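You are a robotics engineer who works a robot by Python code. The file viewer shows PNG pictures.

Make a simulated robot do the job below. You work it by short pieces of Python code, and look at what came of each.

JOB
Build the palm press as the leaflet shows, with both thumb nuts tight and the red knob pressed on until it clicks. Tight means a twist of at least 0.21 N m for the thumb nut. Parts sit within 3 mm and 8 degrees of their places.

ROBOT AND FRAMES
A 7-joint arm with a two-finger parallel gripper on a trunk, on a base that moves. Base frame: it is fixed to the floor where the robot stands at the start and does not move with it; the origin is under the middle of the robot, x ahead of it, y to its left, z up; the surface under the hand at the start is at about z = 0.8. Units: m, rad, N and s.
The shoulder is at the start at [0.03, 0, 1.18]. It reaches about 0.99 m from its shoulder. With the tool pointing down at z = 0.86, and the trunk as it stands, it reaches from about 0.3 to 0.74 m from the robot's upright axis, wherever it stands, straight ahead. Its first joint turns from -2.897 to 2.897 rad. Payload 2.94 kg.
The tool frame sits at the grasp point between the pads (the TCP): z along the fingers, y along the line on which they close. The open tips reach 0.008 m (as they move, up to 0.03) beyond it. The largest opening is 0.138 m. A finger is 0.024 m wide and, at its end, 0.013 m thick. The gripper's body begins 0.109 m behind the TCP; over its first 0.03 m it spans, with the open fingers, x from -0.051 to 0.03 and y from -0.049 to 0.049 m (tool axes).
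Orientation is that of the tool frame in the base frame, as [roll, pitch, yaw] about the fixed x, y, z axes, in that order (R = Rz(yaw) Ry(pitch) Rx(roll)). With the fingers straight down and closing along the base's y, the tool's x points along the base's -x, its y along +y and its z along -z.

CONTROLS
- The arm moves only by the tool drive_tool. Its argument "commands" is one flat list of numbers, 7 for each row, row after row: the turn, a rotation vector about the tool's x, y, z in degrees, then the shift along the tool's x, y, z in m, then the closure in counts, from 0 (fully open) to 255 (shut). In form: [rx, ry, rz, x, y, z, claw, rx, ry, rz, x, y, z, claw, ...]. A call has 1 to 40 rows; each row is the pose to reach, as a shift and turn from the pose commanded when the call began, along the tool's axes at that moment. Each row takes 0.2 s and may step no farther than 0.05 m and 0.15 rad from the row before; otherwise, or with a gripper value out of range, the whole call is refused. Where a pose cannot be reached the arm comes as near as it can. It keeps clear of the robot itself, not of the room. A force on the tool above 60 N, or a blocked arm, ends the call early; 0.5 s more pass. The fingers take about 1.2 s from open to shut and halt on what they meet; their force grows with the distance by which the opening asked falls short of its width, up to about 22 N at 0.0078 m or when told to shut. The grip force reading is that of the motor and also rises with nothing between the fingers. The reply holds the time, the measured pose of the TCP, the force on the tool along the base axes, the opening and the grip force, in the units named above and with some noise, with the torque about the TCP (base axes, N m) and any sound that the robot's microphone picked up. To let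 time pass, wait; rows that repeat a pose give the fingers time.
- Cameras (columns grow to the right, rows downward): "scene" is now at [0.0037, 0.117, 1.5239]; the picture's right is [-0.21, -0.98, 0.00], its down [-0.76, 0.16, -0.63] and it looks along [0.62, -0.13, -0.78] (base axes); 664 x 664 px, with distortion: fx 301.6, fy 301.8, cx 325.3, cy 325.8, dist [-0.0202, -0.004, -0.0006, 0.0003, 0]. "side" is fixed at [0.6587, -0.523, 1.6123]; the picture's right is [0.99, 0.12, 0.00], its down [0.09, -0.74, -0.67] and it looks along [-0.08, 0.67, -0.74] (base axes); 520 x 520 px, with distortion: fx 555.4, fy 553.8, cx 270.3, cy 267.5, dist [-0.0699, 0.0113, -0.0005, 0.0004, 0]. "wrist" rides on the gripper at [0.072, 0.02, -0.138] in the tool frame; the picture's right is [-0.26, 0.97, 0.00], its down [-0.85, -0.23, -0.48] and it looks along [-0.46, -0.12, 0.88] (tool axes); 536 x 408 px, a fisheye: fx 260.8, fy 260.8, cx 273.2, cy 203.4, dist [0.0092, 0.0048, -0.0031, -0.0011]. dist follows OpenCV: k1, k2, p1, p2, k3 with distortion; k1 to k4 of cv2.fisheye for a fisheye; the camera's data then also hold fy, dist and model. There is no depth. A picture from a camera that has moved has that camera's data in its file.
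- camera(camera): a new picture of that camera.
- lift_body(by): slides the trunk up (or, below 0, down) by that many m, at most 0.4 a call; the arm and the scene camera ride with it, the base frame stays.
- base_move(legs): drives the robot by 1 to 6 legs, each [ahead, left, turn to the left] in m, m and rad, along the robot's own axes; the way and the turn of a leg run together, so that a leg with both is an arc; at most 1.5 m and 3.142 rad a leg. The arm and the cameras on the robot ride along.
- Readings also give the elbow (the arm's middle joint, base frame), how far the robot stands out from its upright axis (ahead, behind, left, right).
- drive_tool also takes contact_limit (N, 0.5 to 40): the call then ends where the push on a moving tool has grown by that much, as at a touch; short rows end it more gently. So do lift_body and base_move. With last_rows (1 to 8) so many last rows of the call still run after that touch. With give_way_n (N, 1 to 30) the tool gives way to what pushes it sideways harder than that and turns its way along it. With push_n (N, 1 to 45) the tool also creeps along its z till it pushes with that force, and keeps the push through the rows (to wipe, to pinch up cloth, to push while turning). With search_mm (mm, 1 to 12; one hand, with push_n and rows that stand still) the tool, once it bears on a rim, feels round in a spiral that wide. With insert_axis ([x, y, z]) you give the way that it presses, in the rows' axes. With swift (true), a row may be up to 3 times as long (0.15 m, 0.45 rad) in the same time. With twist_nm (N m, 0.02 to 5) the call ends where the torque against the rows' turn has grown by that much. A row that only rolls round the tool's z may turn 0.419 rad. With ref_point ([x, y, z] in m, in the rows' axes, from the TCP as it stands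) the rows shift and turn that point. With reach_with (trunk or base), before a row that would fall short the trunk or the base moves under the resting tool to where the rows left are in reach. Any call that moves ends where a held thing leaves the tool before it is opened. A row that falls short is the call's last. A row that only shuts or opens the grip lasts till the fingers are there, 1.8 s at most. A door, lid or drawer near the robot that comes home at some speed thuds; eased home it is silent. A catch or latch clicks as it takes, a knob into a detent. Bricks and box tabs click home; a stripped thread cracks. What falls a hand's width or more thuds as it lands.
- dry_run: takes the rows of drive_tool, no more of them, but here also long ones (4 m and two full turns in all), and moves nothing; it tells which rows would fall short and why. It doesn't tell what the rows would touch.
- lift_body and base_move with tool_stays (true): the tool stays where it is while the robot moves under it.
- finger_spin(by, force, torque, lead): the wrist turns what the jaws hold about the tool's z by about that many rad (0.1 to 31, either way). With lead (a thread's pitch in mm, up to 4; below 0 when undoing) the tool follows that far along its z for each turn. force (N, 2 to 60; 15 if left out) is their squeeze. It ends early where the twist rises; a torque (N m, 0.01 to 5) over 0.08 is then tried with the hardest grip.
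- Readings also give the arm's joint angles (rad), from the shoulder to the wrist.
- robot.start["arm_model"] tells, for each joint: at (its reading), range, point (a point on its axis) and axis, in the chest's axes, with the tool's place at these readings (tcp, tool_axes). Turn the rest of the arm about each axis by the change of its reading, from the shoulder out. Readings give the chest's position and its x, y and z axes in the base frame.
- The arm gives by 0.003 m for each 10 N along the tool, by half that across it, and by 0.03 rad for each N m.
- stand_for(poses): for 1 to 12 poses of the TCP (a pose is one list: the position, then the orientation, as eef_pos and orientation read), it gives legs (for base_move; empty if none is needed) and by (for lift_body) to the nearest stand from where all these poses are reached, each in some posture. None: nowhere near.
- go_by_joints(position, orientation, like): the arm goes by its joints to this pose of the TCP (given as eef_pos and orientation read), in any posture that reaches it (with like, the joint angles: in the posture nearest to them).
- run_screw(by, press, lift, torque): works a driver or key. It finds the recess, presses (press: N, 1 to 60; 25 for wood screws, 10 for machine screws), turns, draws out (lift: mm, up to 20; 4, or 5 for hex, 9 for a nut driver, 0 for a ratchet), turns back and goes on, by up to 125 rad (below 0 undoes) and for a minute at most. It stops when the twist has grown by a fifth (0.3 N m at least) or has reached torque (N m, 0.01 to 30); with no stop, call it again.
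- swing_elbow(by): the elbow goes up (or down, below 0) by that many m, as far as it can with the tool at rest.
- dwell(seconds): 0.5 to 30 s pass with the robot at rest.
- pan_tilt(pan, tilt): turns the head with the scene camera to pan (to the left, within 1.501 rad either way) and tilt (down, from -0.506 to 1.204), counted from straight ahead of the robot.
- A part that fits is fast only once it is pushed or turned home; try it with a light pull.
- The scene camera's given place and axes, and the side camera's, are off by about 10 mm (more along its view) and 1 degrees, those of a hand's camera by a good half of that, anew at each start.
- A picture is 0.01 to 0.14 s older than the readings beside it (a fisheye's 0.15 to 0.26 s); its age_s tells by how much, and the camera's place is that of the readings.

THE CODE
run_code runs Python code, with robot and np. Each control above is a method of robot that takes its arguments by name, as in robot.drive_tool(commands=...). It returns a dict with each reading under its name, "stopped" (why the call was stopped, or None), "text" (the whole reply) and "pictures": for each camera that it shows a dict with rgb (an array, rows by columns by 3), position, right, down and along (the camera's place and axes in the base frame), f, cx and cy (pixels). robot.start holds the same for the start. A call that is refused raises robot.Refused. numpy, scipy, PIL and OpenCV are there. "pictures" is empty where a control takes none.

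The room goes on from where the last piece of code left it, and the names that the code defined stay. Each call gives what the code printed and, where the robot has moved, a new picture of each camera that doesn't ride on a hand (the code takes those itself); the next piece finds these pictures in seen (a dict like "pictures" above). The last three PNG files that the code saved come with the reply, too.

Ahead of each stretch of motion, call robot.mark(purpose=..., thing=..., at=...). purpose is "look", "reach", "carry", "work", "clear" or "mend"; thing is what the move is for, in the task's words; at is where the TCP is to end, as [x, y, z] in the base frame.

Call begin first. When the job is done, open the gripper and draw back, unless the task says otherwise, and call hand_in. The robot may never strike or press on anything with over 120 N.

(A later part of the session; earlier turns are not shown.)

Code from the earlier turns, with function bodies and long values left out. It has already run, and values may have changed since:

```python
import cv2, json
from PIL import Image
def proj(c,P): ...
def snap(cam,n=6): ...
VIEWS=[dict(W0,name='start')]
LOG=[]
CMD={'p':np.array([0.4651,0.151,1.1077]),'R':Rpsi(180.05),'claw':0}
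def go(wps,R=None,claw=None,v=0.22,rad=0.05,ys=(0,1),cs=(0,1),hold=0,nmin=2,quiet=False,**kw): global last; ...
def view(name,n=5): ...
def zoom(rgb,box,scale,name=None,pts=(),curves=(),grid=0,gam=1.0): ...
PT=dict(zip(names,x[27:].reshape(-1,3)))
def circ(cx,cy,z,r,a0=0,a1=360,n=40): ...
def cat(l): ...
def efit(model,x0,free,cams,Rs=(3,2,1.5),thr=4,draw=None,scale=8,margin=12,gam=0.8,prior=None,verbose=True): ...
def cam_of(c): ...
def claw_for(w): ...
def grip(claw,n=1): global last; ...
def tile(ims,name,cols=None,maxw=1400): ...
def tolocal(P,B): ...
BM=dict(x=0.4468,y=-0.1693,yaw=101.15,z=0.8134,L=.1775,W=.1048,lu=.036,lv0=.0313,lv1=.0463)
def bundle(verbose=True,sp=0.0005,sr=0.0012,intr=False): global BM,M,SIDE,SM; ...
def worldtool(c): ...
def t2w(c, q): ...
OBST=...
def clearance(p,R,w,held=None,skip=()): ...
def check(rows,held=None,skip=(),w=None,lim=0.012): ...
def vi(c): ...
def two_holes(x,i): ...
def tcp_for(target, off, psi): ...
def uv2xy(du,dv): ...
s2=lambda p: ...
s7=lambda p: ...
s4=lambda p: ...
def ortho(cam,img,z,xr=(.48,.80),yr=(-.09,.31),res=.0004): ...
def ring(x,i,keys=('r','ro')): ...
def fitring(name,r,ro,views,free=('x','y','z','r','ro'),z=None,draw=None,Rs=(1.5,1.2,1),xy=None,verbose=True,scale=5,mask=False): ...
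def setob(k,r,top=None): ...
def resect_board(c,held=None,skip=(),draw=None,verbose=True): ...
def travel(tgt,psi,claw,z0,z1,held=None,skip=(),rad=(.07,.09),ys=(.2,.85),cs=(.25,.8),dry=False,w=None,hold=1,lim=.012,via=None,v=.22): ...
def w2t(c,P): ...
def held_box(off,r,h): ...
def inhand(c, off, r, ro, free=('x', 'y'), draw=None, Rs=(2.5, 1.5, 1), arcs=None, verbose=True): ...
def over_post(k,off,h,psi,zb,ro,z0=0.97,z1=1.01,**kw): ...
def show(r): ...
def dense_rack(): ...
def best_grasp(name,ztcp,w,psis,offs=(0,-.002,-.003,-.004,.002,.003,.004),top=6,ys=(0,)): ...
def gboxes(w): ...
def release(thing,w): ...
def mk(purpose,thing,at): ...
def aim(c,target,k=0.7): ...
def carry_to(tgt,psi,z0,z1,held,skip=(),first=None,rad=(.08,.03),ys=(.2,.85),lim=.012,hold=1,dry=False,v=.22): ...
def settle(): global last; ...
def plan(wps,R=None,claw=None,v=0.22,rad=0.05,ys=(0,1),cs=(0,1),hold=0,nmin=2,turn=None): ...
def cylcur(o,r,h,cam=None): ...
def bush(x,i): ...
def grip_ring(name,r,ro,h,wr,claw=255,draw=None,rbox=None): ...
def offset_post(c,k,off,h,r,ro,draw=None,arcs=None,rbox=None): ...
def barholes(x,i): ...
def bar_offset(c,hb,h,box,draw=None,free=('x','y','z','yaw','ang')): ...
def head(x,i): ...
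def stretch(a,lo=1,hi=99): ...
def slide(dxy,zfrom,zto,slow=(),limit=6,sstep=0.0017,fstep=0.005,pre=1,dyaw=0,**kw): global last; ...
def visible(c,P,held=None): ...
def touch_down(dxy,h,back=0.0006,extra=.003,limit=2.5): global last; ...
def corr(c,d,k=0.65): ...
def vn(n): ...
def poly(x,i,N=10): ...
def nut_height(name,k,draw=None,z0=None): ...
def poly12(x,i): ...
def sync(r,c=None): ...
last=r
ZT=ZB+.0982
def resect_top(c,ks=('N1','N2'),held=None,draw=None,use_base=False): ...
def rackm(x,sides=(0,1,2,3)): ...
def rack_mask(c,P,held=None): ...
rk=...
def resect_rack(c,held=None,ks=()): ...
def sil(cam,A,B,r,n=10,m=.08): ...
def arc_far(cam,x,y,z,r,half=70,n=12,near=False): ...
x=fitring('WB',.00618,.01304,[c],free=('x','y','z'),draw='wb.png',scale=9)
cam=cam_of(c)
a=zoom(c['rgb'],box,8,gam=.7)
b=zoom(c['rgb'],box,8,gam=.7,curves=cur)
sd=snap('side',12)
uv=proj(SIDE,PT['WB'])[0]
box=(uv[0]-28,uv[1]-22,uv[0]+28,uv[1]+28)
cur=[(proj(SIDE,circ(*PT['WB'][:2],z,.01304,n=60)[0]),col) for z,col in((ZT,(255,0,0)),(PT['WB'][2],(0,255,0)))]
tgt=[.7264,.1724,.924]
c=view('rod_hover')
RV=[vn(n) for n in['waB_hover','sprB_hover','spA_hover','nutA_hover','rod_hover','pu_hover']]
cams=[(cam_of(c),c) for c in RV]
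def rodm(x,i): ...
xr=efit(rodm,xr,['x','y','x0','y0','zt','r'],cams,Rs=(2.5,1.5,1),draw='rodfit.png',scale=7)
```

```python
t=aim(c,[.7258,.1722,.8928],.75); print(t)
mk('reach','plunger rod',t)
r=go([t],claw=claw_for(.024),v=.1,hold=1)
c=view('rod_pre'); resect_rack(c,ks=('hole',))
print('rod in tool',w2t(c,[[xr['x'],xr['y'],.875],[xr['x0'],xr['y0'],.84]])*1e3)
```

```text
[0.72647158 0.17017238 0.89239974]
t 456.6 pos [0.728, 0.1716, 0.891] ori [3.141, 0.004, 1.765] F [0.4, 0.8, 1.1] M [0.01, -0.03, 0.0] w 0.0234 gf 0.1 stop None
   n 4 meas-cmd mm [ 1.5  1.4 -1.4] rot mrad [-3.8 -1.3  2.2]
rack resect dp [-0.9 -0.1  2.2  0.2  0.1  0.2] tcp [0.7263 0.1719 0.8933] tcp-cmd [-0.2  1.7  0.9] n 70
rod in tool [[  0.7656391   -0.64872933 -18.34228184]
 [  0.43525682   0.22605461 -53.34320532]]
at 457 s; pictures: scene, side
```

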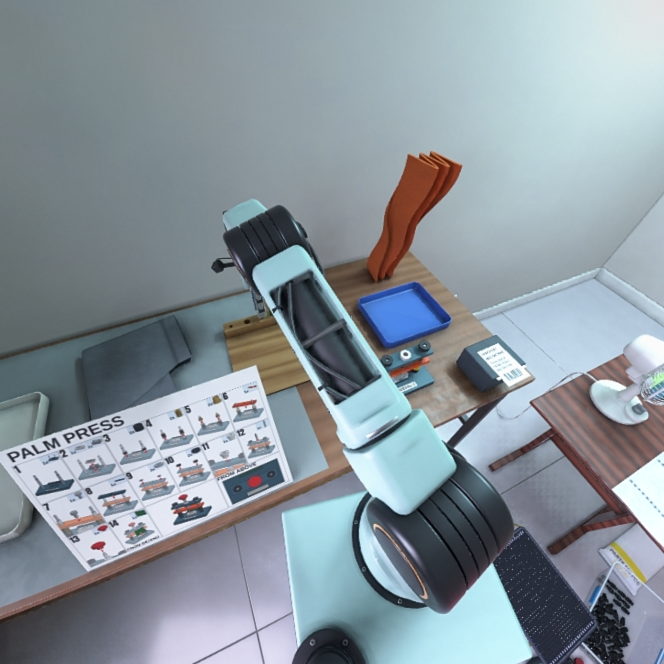

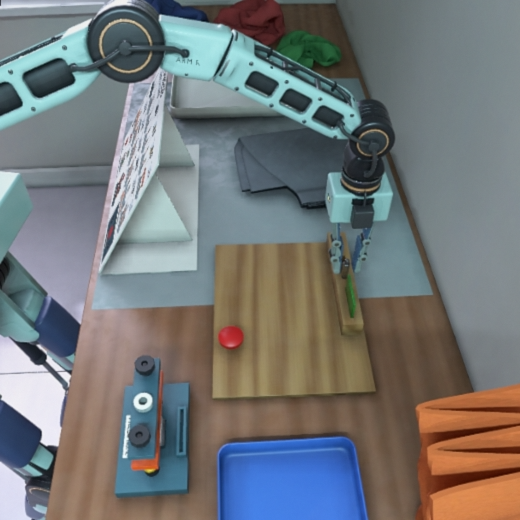

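```python
r=grip(255)
c=view('rod_grip'); resect_rack(c,ks=('hole',))
t=CMD['p']+[0,0,.04]
mk('carry','plunger rod',[PT['WB'][0],PT['WB'][1],.96])
r=go([t],v=.035)
c=view('rod_up'); resect_rack(c,ks=('hole',))
sdu=snap('side',12); scu=snap('scene',12)
ims=[]
for n in('rod_grip','rod_up'):
    ims.append(zoom(vn(n)['rgb'],(245,125,315,215),9,gam=.8,grid=10))
uv=proj(SIDE,worldtool(c)[0]-[0,0,.045])[0]
ims.append(zoom(sdu['rgb'],(uv[0]-22,uv[1]-28,uv[0]+22,uv[1]+28),14,gam=.8,grid=10))
tile(ims,'ru.png',maxw=1900)
```

```text
t 457.4 pos [0.7281, 0.1714, 0.891] ori [3.141, 0.004, 1.765] F [-0.3, -0.4, 0.5] M [-0.01, -0.01, 0.0] w 0.0121 gf 22.2 stop None
  >> mean force: [0.26, -0.29, 0.13]
rack resect dp [-1.3  0.2  1.1  0.1  0.   0.2] tcp [0.726  0.1719 0.8922] tcp-cmd [-0.5  1.8 -0.2] n 58
t 459.5 pos [0.7279, 0.1708, 0.9312] ori [3.141, 0.004, 1.765] F [-0.2, -0.9, -0.8] M [0.01, 0.0, -0.06] w 0.0121 gf 22.2 stop None
   n 10 meas-cmd mm [ 1.4  0.6 -1.2] rot mrad [-3.8 -1.3  2.2]
rack resect dp [-0.3  0.9  0.7  0.2  0.   0.1] tcp [0.7266 0.1719 0.932 ] tcp-cmd [ 0.2  1.7 -0.4] n 63
at 460 s; pictures: scene, side, ru.png
```

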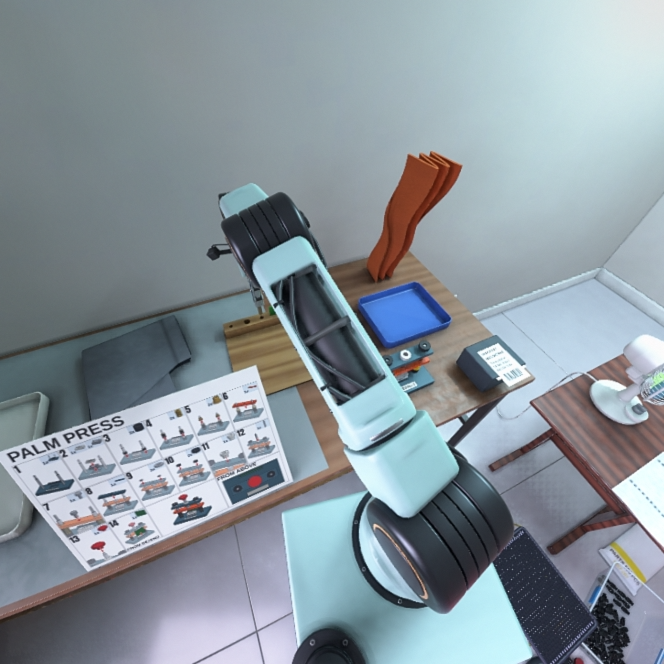

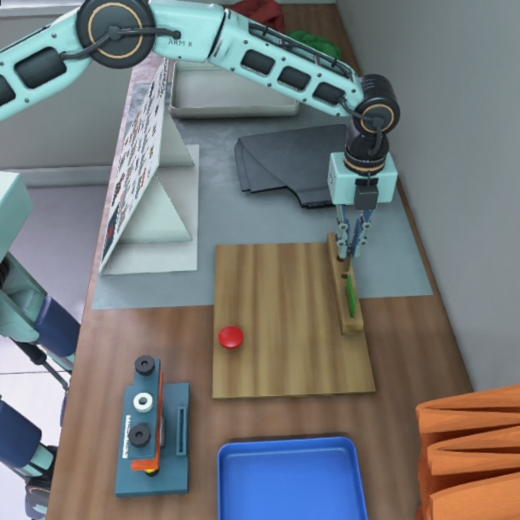

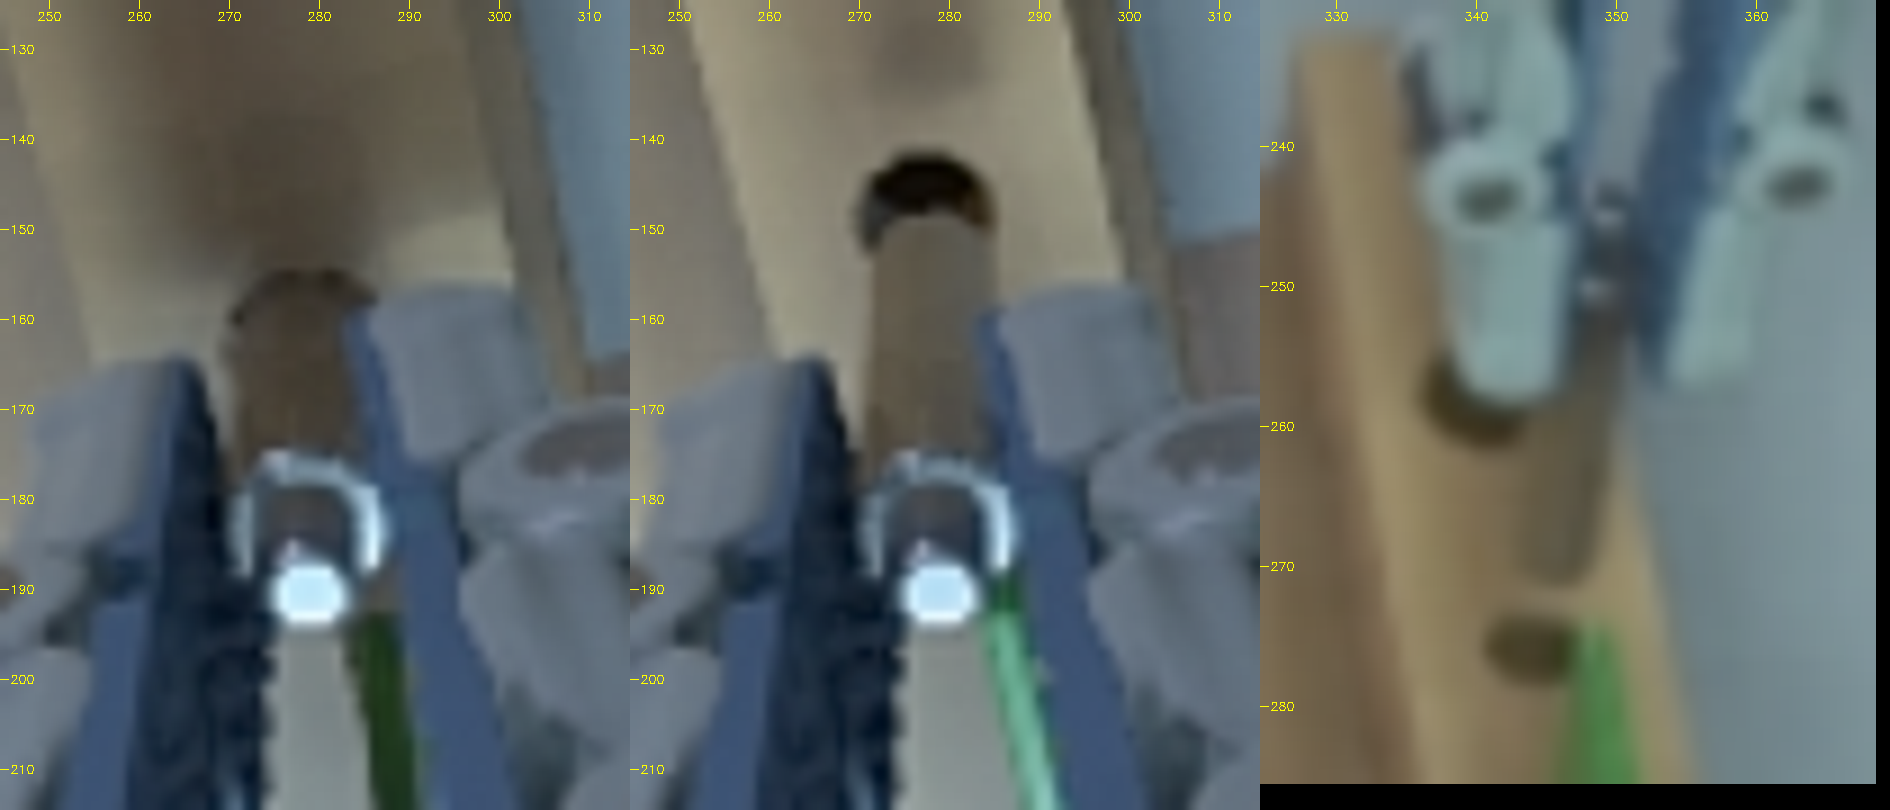

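```python
c=vn('rod_up')
def tw(x,k): return t2w(c,[x['x'+k],x['y'+k],x['z'+k]])[0]
cams=[(cam_of(c),c),(SIDE,sdu)]
def rodh(x,i):
    cam=cams[i][0]; A=tw(x,'b'); B=tw(x,'s'); o=np.array([x['ox'],x['oy'],0]) if i==1 else np.zeros(3); A=A+o; B=B+o
    Bm=A+(B-A)*(.55 if i==0 else .6)
    l=sil(cam,A,Bm,x['r'])+[arc_far(cam,*A,x['r'],70,12,near=True)]
    if i==0: l+=[circ(*(B+(B-A)/np.linalg.norm(B-A)*x['lt']),x['rt'],n=20)]
    return cat(l)
x0=dict(xb=.0004,yb=0,zb=-.071,xs=.0008,ys=0,zs=-.0175,r=.00586,rt=.0027,lt=.0085,ox=0,oy=0)
xh=efit(rodh,x0,['xb','yb','zb','xs','ys','rt','ox'],cams,Rs=(3,2,1.2),draw='rh.png',scale=14,thr=2)
# check the side camera on the rack's hole and the wrist camera on the same
H=efit(lambda x,i:circ(x['x'],x['y'],rk['z'],x['r'],n=36) if i==1 else arc_far(cams[0][0],x['x'],x['y'],rk['z'],x['r'],95,20,near=True),dict(x=.7258,y=.172,r=.0066),['x','y','r'],cams,Rs=(2,1.2,1),draw='rh2.png',scale=14)
```

```text
{'xb': 0.00084, 'yb': -0.00086, 'zb': -0.07525, 'xs': -0.00019, 'ys': 0.00024, 'zs': -0.0175, 'r': 0.00586, 'rt': 0.00239, 'lt': 0.0085, 'ox': -0.0005, 'oy': 0.0} mad px 0.147 n 82
{'x': 0.72674, 'y': 0.1724, 'r': 0.0066} mad px 0.103 n 56
at 460 s; pictures: rh.png, rh2.png
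```

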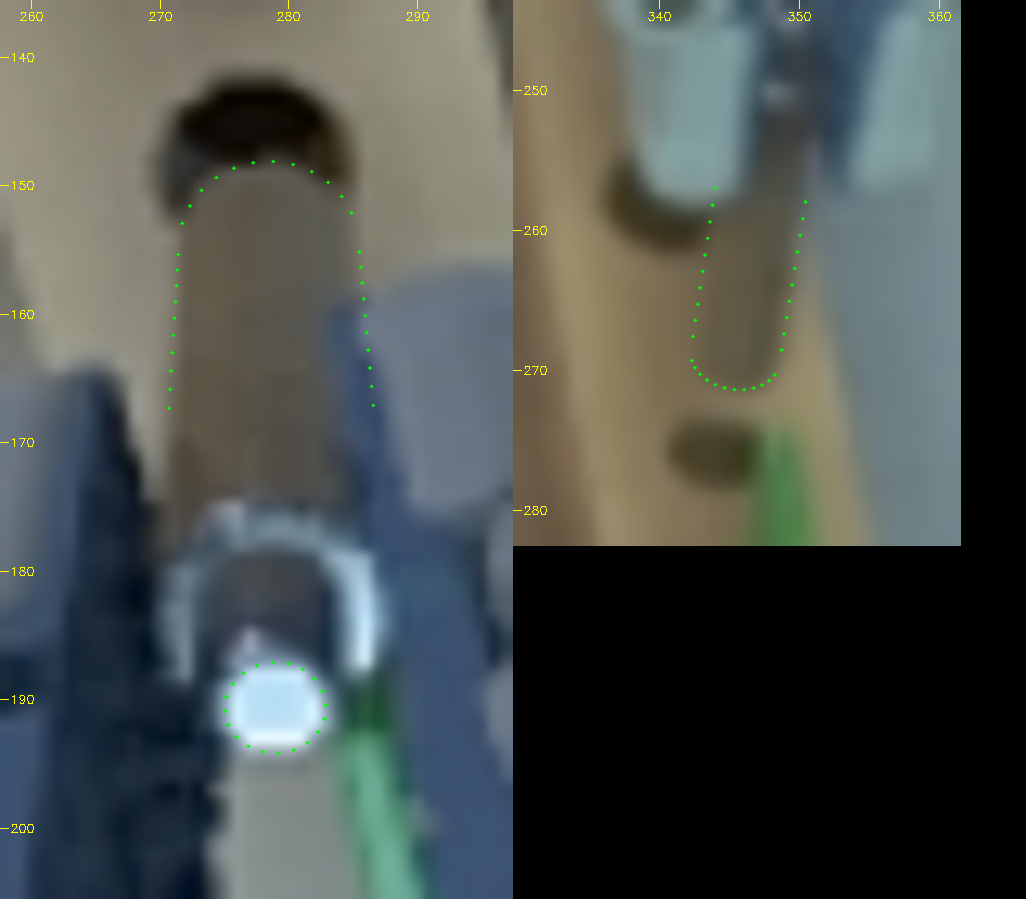

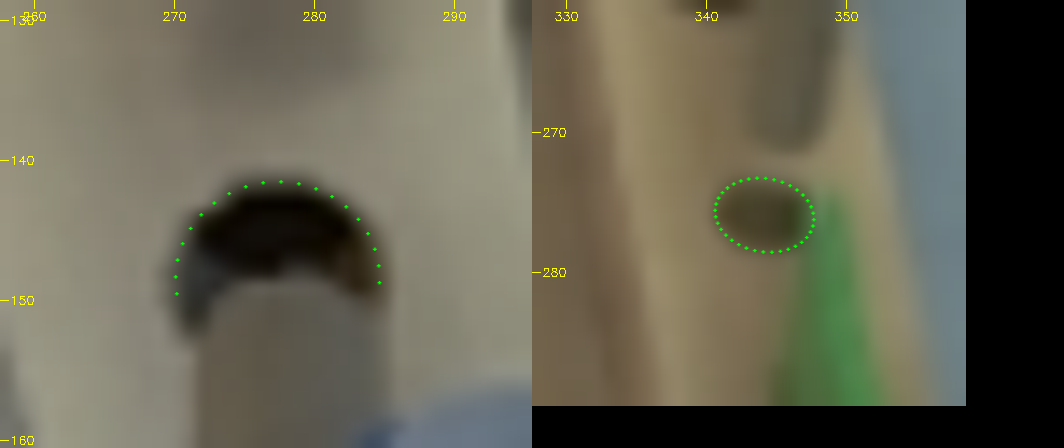

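```python
offR=np.array([xh['xb'],xh['yb'],xh['zb']]); OBST.pop('rod',None)
t=tcp_for([*PT['WB'][:2],.931],offR,101)-[-.0003,.0008,0]; print(t)
mk('carry','plunger rod',[t[0],t[1],.963])
r=carry_to(t,101,1.0,1.032,held_box(offR,.006,.066),rad=(.06,.024),hold=1)
c=view('rod_over'); resect_top(c)
sdo=snap('side',12)
tile([zoom(c['rgb'],(235,105,325,215),8,gam=.8,grid=10),zoom(sdo['rgb'],(118,355,168,420),14,gam=.8,grid=10)],'ro.png',maxw=1800)
print('rod bottom - bore mm',(t2w(c,offR)[0]-PT['WB'])*1e3)
```

```text
[ 0.44667389 -0.17336477  1.00624862]
near: {'rack': (np.float64(1.6), 2.5), 'guard': (np.float64(9.0), 2.5), 'ram': (np.float64(0.0), 13.75), 'punch': (np.float64(0.0), 13.0), 'top': (np.float64(0.0), 12.5), 'wb': (np.float64(0.0), 13.0)} rows 16
Traceback (most recent call last):
  File "code112", line 5, in <module>
    r=carry_to(t,101,1.0,1.032,held_box(offR,.006,.066),rad=(.06,.024),hold=1)
  File "code44", line 17, in carry_to
    assert min([d for d,t in b.values() if t>0.6]+[1])>0.001,'path too close'
           ^^^^^^^^^^^^^^^^^^^^^^^^^^^^^^^^^^^^^^^^^^^^^^^^^
AssertionError: path too close
at 460 s; pictures: none, as the robot has not moved
```

```python
hb=held_box([0.0004,-.0004,-.009],.006,.0665)
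r=carry_to(t,101,1.0,1.032,hb,rad=(.06,.024),hold=1)
c=view('rod_over'); resect_top(c)
sdo=snap('side',12)
tile([zoom(c['rgb'],(235,105,325,215),8,gam=.8,grid=10),zoom(sdo['rgb'],(118,355,168,420),14,gam=.8,grid=10)],'ro.png',maxw=1800)
print('rod bottom - bore mm',(t2w(c,offR)[0]-PT['WB'])*1e3)
```

```text
near: {'wb': (np.float64(5.3), 16.0)} rows 16
t 463.0 pos [0.4486, -0.1738, 1.0057] ori [3.14, -0.003, 1.766] F [0.0, -0.2, -0.7] M [0.02, 0.0, 0.0] w 0.0121 gf 21.9 stop None
top resect dp [-0.8  0.4  0.2 -0.1  0.  -1.2] tcp local [ -1.26   0.76 188.44] tcp-cmd [-0.4  0.8 -0.1] res px [ 0.3  -0.11 -0.39  0.11]
rod bottom - bore mm [-0.06619421  0.22048568  3.90457694]
at 463 s; pictures: scene, side, ro.png
```

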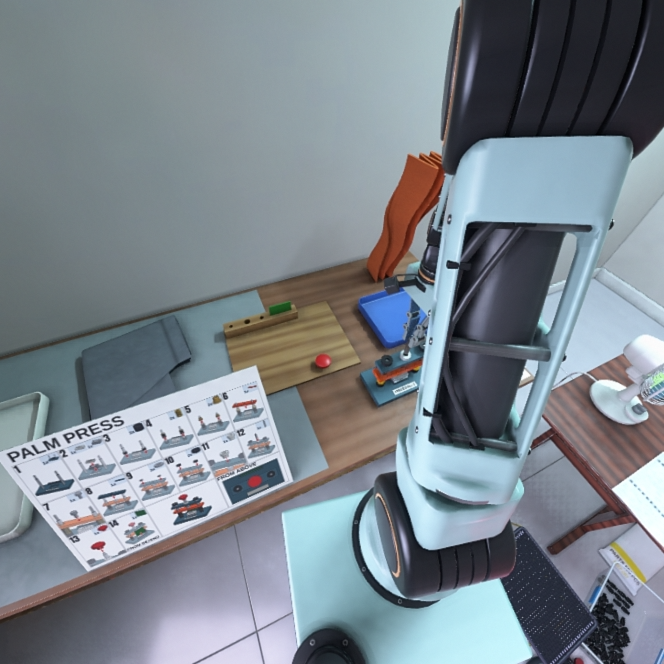

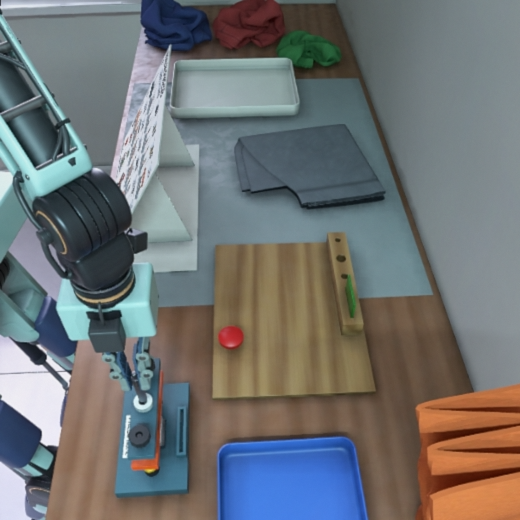

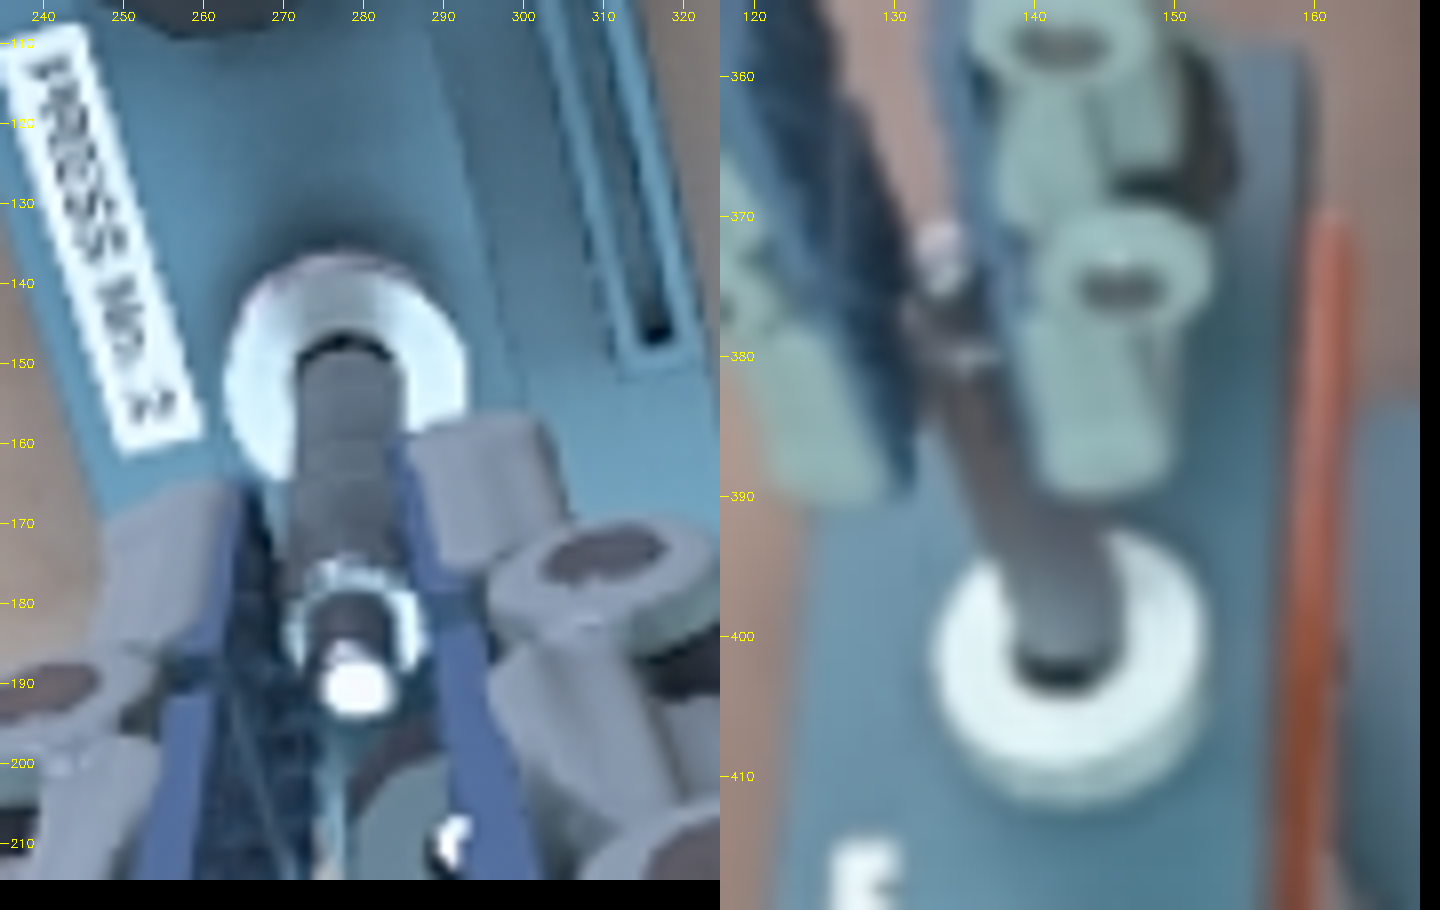

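```python
c=vn('rod_over'); cams=[(cam_of(c),c),(SIDE,sdo)]
def relm(x,i):
    cam=cams[i][0]; o=np.array([x['ox'],x['oy'],0]) if i==1 else np.zeros(3)
    W=np.array([x['x'],x['y'],x['z']])+o; A=W+[x['dx'],x['dy'],x['dz']]
    B=A+[0,0,.02]
    l=[arc_far(cam,*W,.01304,100,30,near=True),arc_far(cam,*A,x['r'],60,12,near=True)]+sil(cam,A+[0,0,.003],B,x['r'],6)
    return cat(l)
xx=efit(relm,dict(x=PT['WB'][0],y=PT['WB'][1],z=.9255,dx=0,dy=0,dz=.005,r=.00586,ox=0,oy=0),['x','y','dx','dy','dz','ox','oy'],cams,Rs=(1.5,1,0.8),draw='rel.png',scale=16,thr=2)
```

```text
{'x': 0.44645, 'y': -0.17147, 'z': 0.9255, 'dx': 0.0005, 'dy': 0.00048, 'dz': 0.00707, 'r': 0.00586, 'ox': 0.00069, 'oy': -0.00072} mad px 0.129 n 100
at 463 s; pictures: rel.png
```

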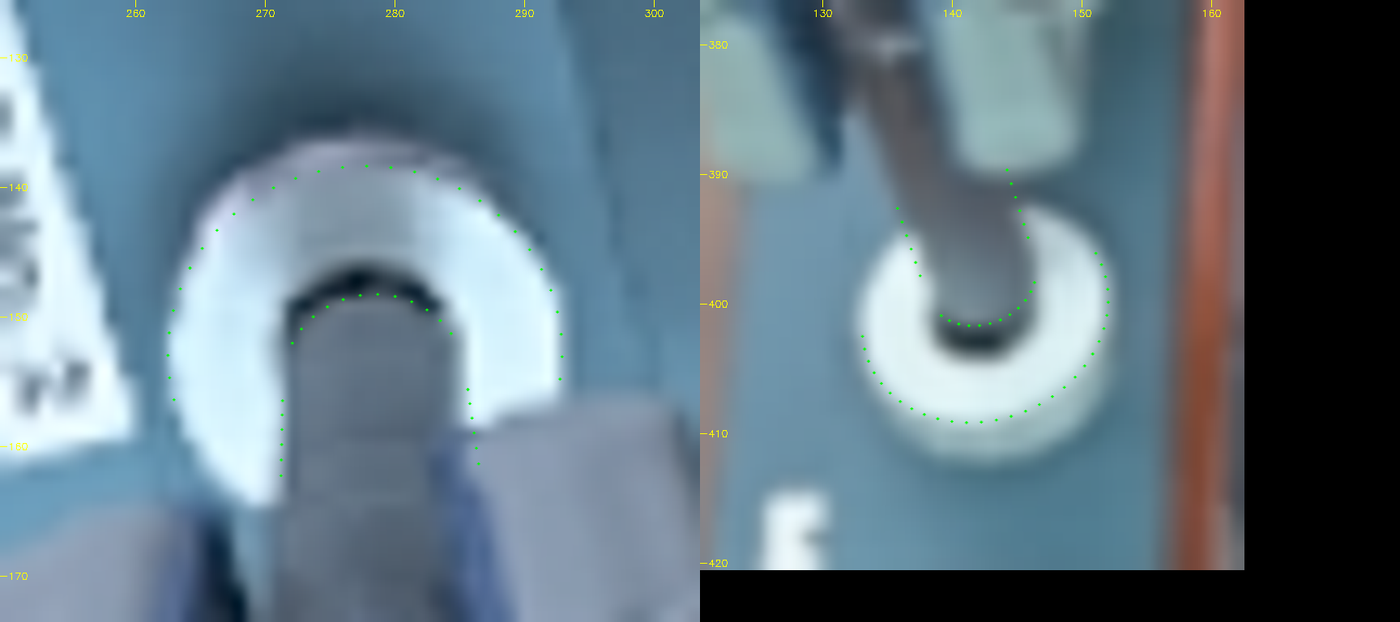

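```python
mk('carry','plunger rod',[CMD['p'][0],CMD['p'][1],.9625])
r=slide([-.0003,-.0004],.0065,-.0405,slow=((.002,-.003),(-.0345,-.041)),limit=3,pre=0)
c=view('rod_in'); resect_top(c)
print('rod bottom local',tolocal(t2w(c,offR)[0],BM)[0]*1e3)
sdo=snap('side',12)
tile([zoom(c['rgb'],(235,125,325,225),8,gam=.8,grid=10),zoom(sdo['rgb'],(118,365,168,425),14,gam=.8,grid=10)],'ro.png',maxw=1800)
```

```text
t 466.0 pos [0.4456, -0.1738, 0.9652] ori [3.14, -0.003, 1.766] F [0.6, 0.2, 1.4] M [-0.05, -0.03, -0.02] w 0.0121 gf 21.9 stop stopped in row 13: the force on the tool changed by as much as was asked
   went down mm 40.5 of 47.0 rows 15
top resect dp [ 1.2 -0.5  0.9  0.  -0.   0.7] tcp local [ -2.57   0.84 148.19] tcp-cmd [ 0.1 -0.1  0.7] res px [-0.14  0.03  0.2  -0.01]
rod bottom local [-1.51265978 -0.07831832 72.94509061]
at 466 s; pictures: scene, side, ro.png
```

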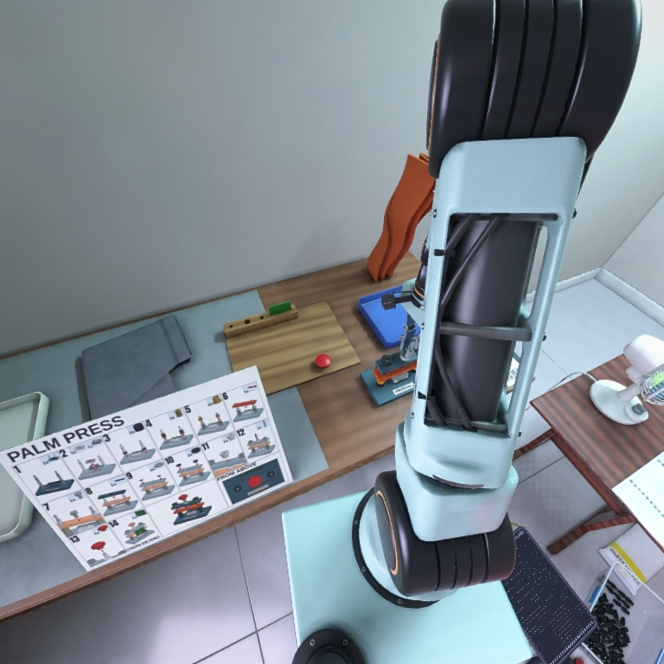

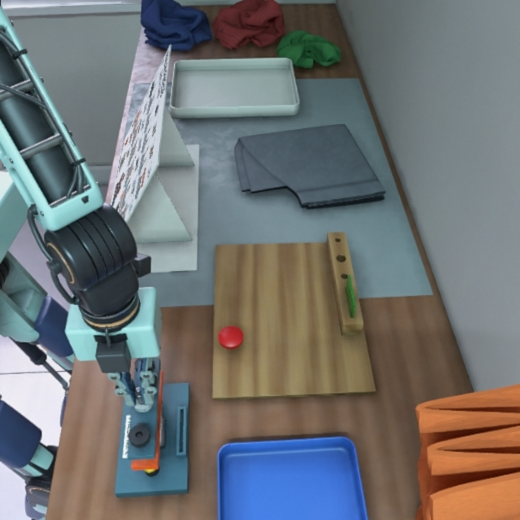

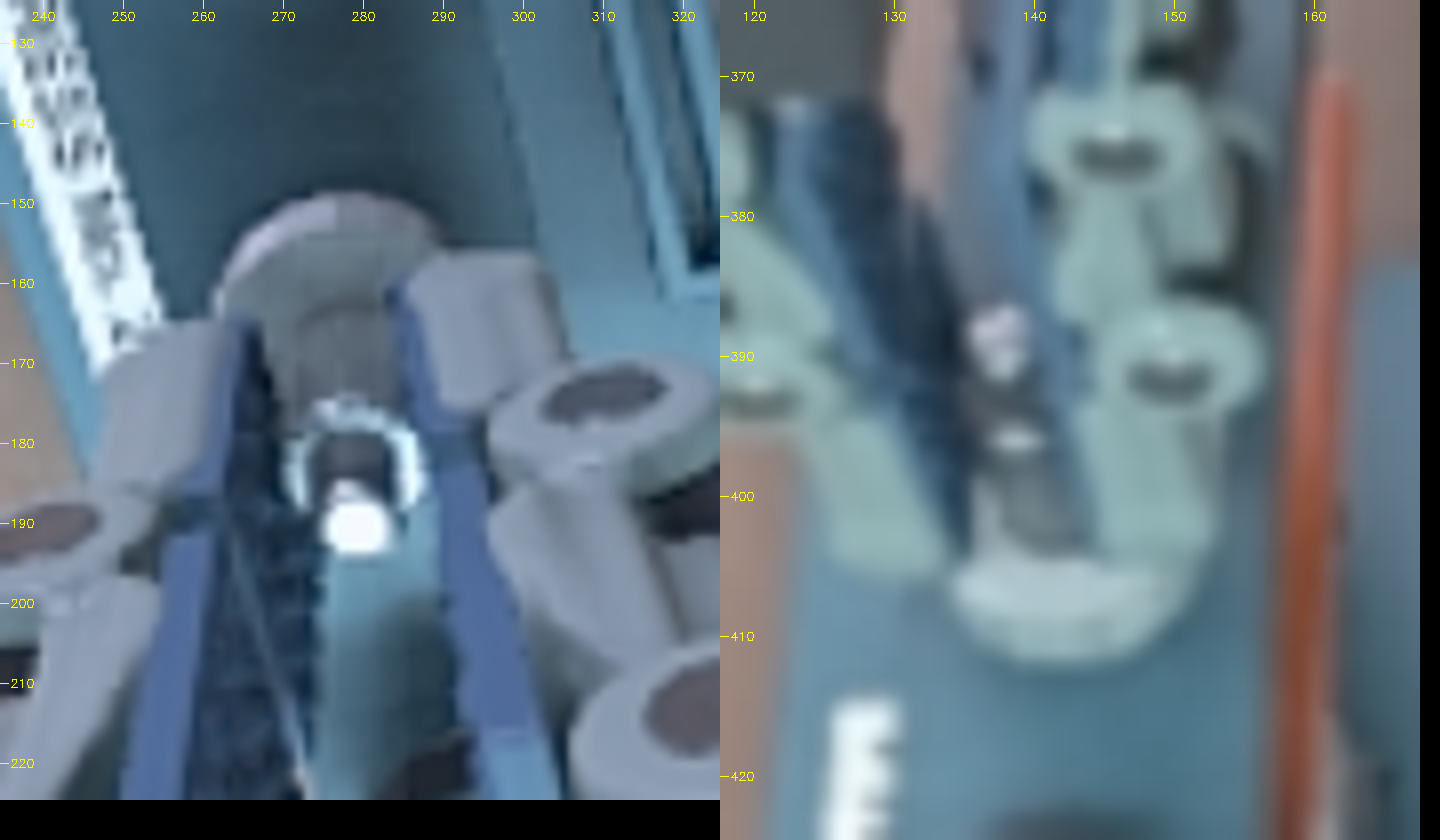

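```python
r=release('plunger rod',.028)
c=view('rod_rel'); resect_top(c)
sdo=snap('side',12)
tile([zoom(vn('rod_in')['rgb'],(250,140,310,210),9,gam=.8,grid=10),zoom(c['rgb'],(250,140,310,210),9,gam=.8,grid=10),zoom(sdo['rgb'],(122,372,162,420),13,gam=.8,grid=10)],'ro.png',maxw=1800)
ims=[];KV=[]
for v in VIEWS:
    if 'dp' not in v: continue
    cam=cam_of(v); uv=proj(cam,PT['knob']-[0,0,.005])[0]; d=np.array(cam['position'])-PT['knob']
    if 30<uv[0]<506 and 30<uv[1]<330 and np.linalg.norm(d)<.27 and ((PT['knob']-cam['position'])@np.array(cam['along']))>0:
        z=zoom(v['rgb'],(uv[0]-40,uv[1]-40,uv[0]+40,uv[1]+40),3,gam=.8); cv2.putText(z,v['name']+' %d'%np.degrees(np.arctan2(d[2],np.hypot(*d[:2]))),(3,14),0,.5,(255,255,0),1); ims.append(z); KV.append(v['name'])
print(KV); tile(ims,'kv.png',cols=7,maxw=1800)
```

```text
t 466.6 pos [0.4456, -0.1738, 0.9651] ori [3.14, -0.003, 1.766] F [0.9, 0.2, 0.1] M [0.0, -0.01, -0.02] w 0.0283 gf 0.0 stop None
  >> mean force: [0.25, -0.14, 0.1]
top resect dp [ 0.9  0.6  1.2 -0.1 -0.  -0.8] tcp local [ -1.44   0.95 148.48] tcp-cmd [-0.2  1.   0.9] res px [ 0.17 -0.09 -0.2   0.11]
['wp_hover', 'spA_hover', 'spA_grip', 'bl_hover', 'waB_hover', 'waB_grip', 'nutB_hover', 'white_hover', 'white_grip']
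at 467 s; pictures: scene, side, ro.png, kv.png
```

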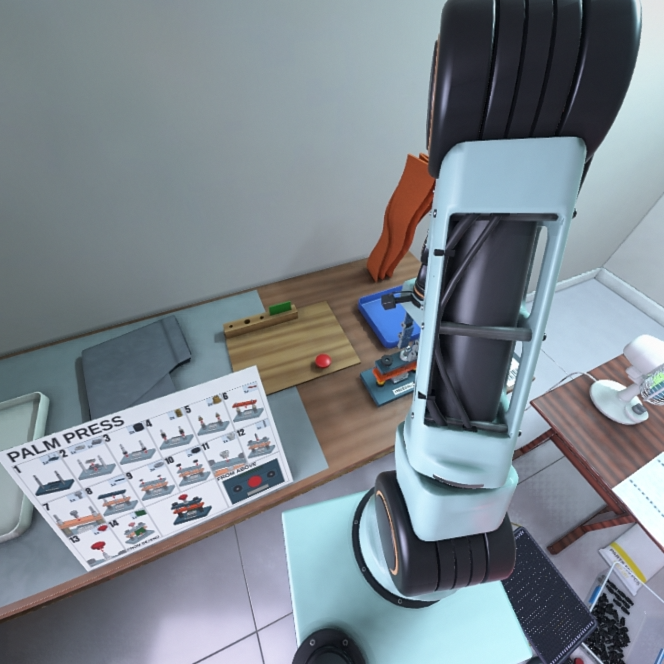

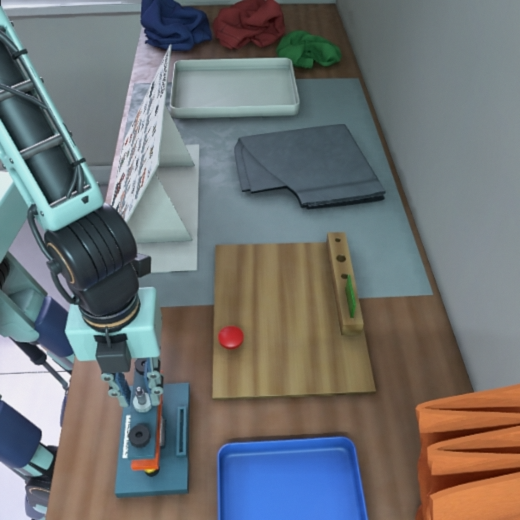

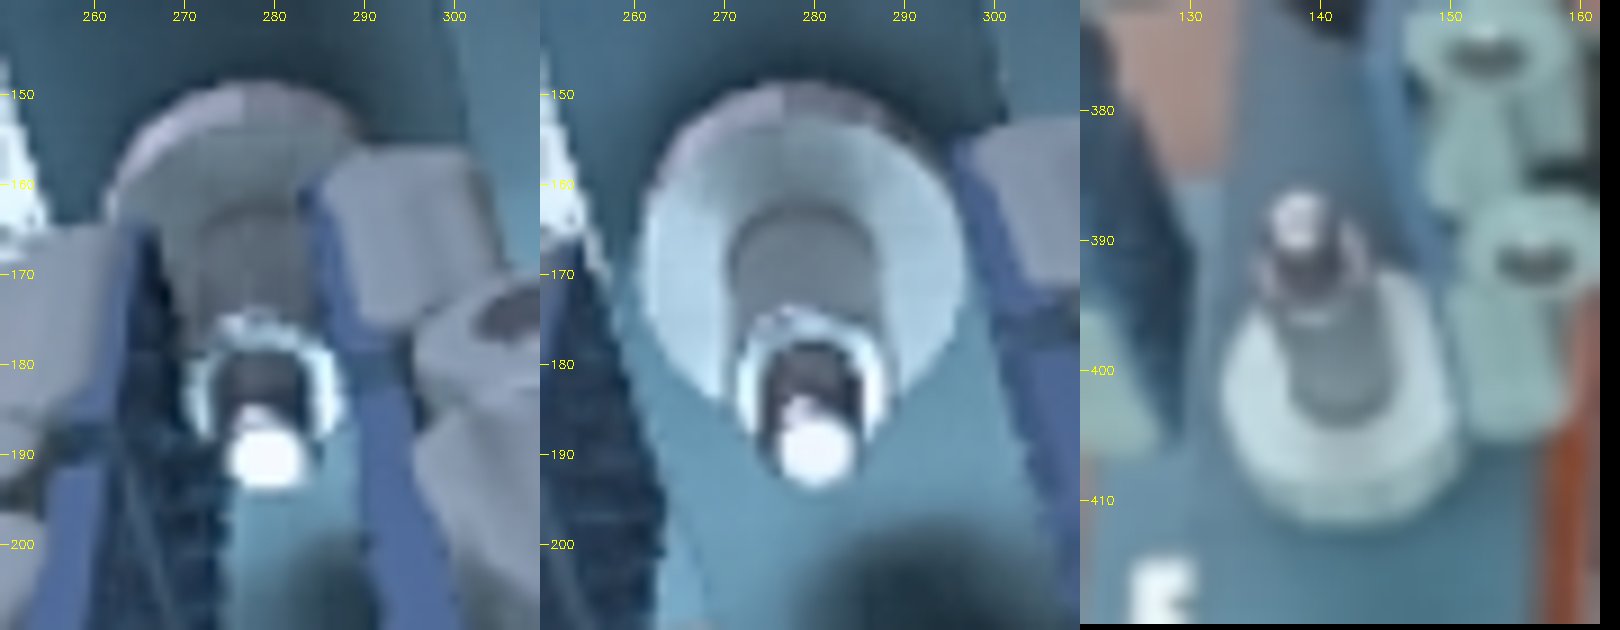

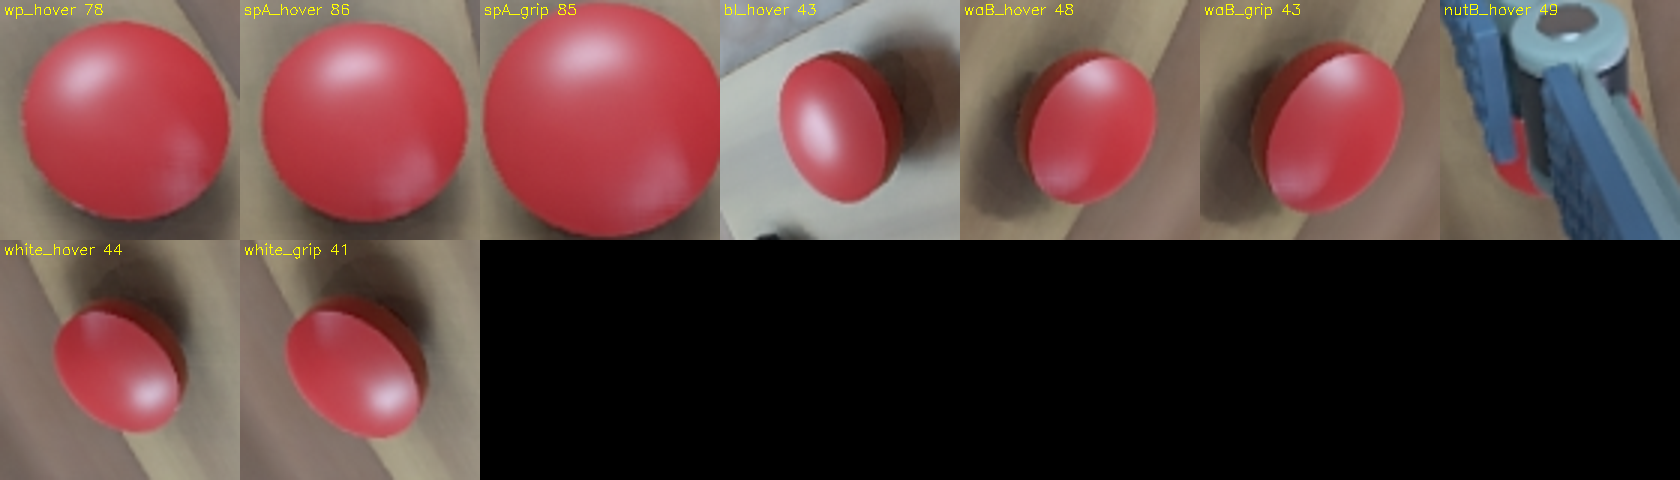

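```python
c=vn('rod_rel'); cam=cam_of(c)
T0=t2w(c,[0,0,-.009])[0]
xt=efit(lambda x,i:circ(x['x'],x['y'],x['z'],x['r'],n=24),dict(x=T0[0],y=T0[1],z=T0[2],r=.0024),['x','y','r'],[(cam,c)],Rs=(2,1.2,1))
xb=efit(lambda x,i:cat([arc_far(cam,x['x'],x['y'],x['z'],x['r'],135,40,near=True)]),dict(x=PT['WB'][0],y=PT['WB'][1],z=.926,r=.01304),['x','y','z'],[(cam,c)],Rs=(2,1.2,1),draw='b.png')
PT['RT']=np.array([xt['x'],xt['y'],xt['z']])
print('tip local',tolocal(PT['RT'],BM)[0]*1e3,'bush local',tolocal(np.array([xb['x'],xb['y'],xb['z']]),BM)[0]*1e3)
KVs=[vn(n) for n in['wp_hover','spA_hover','spA_grip','bl_hover','waB_hover','waB_grip','white_hover','white_grip']]
cams=[(cam_of(v),v) for v in KVs]
def knm(x,i):
    cam=cams[i][0]
    if i<3: return circ(x['x'],x['y'],x['z1'],x['r'],n=40)
    return cat([arc_far(cam,x['x'],x['y'],x['z1'],x['r'],75,20,near=True),arc_far(cam,x['x'],x['y'],x['z2'],x['r2'],60,16,near=True)])
xk=efit(knm,dict(x=.5362,y=.018,z1=.828,z2=.820,r=.0205,r2=.0205),['x','y','z1','z2','r','r2'],cams,Rs=(3,2,1.2),draw=(dl:=[]),scale=4)
tile(dl,'kf.png',cols=4,maxw=1800)
ims=[]
for v in VIEWS:
    cam=cam_of(v); uv=proj(cam,PT['knob']-[0,0,.005])[0]; d=np.array(cam['position'])-PT['knob']; el=np.degrees(np.arctan2(d[2],np.hypot(*d[:2])))
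    if 20<uv[0]<516 and 20<uv[1]<350 and el<38 and ((PT['knob']-cam['position'])@np.array(cam['along']))>0:
        z=zoom(v['rgb'],(uv[0]-28,uv[1]-28,uv[0]+28,uv[1]+28),5,gam=.7); cv2.putText(z,v['name']+' %d'%el,(3,14),0,.5,(255,255,0),1); ims.append(z)
if ims: tile(ims[:18],'kv.png',cols=6,maxw=1800)
```

```text
{'x': 0.44663, 'y': -0.17251, 'z': 0.95714, 'r': 0.00245} mad px 0.115 n 24
{'x': 0.44643, 'y': -0.17195, 'z': 0.92498, 'r': 0.01304} mad px 0.091 n 36
tip local [ -1.30513026   0.44566284 139.47944093] bush local [ -0.71110924   0.53456052 107.32033314]
{'x': 0.53577, 'y': 0.01801, 'z1': 0.8287, 'z2': 0.81886, 'r': 0.02194, 'r2': 0.02096} mad px 0.156 n 299
at 467 s; pictures: b.png, kf.png, kv.png
```

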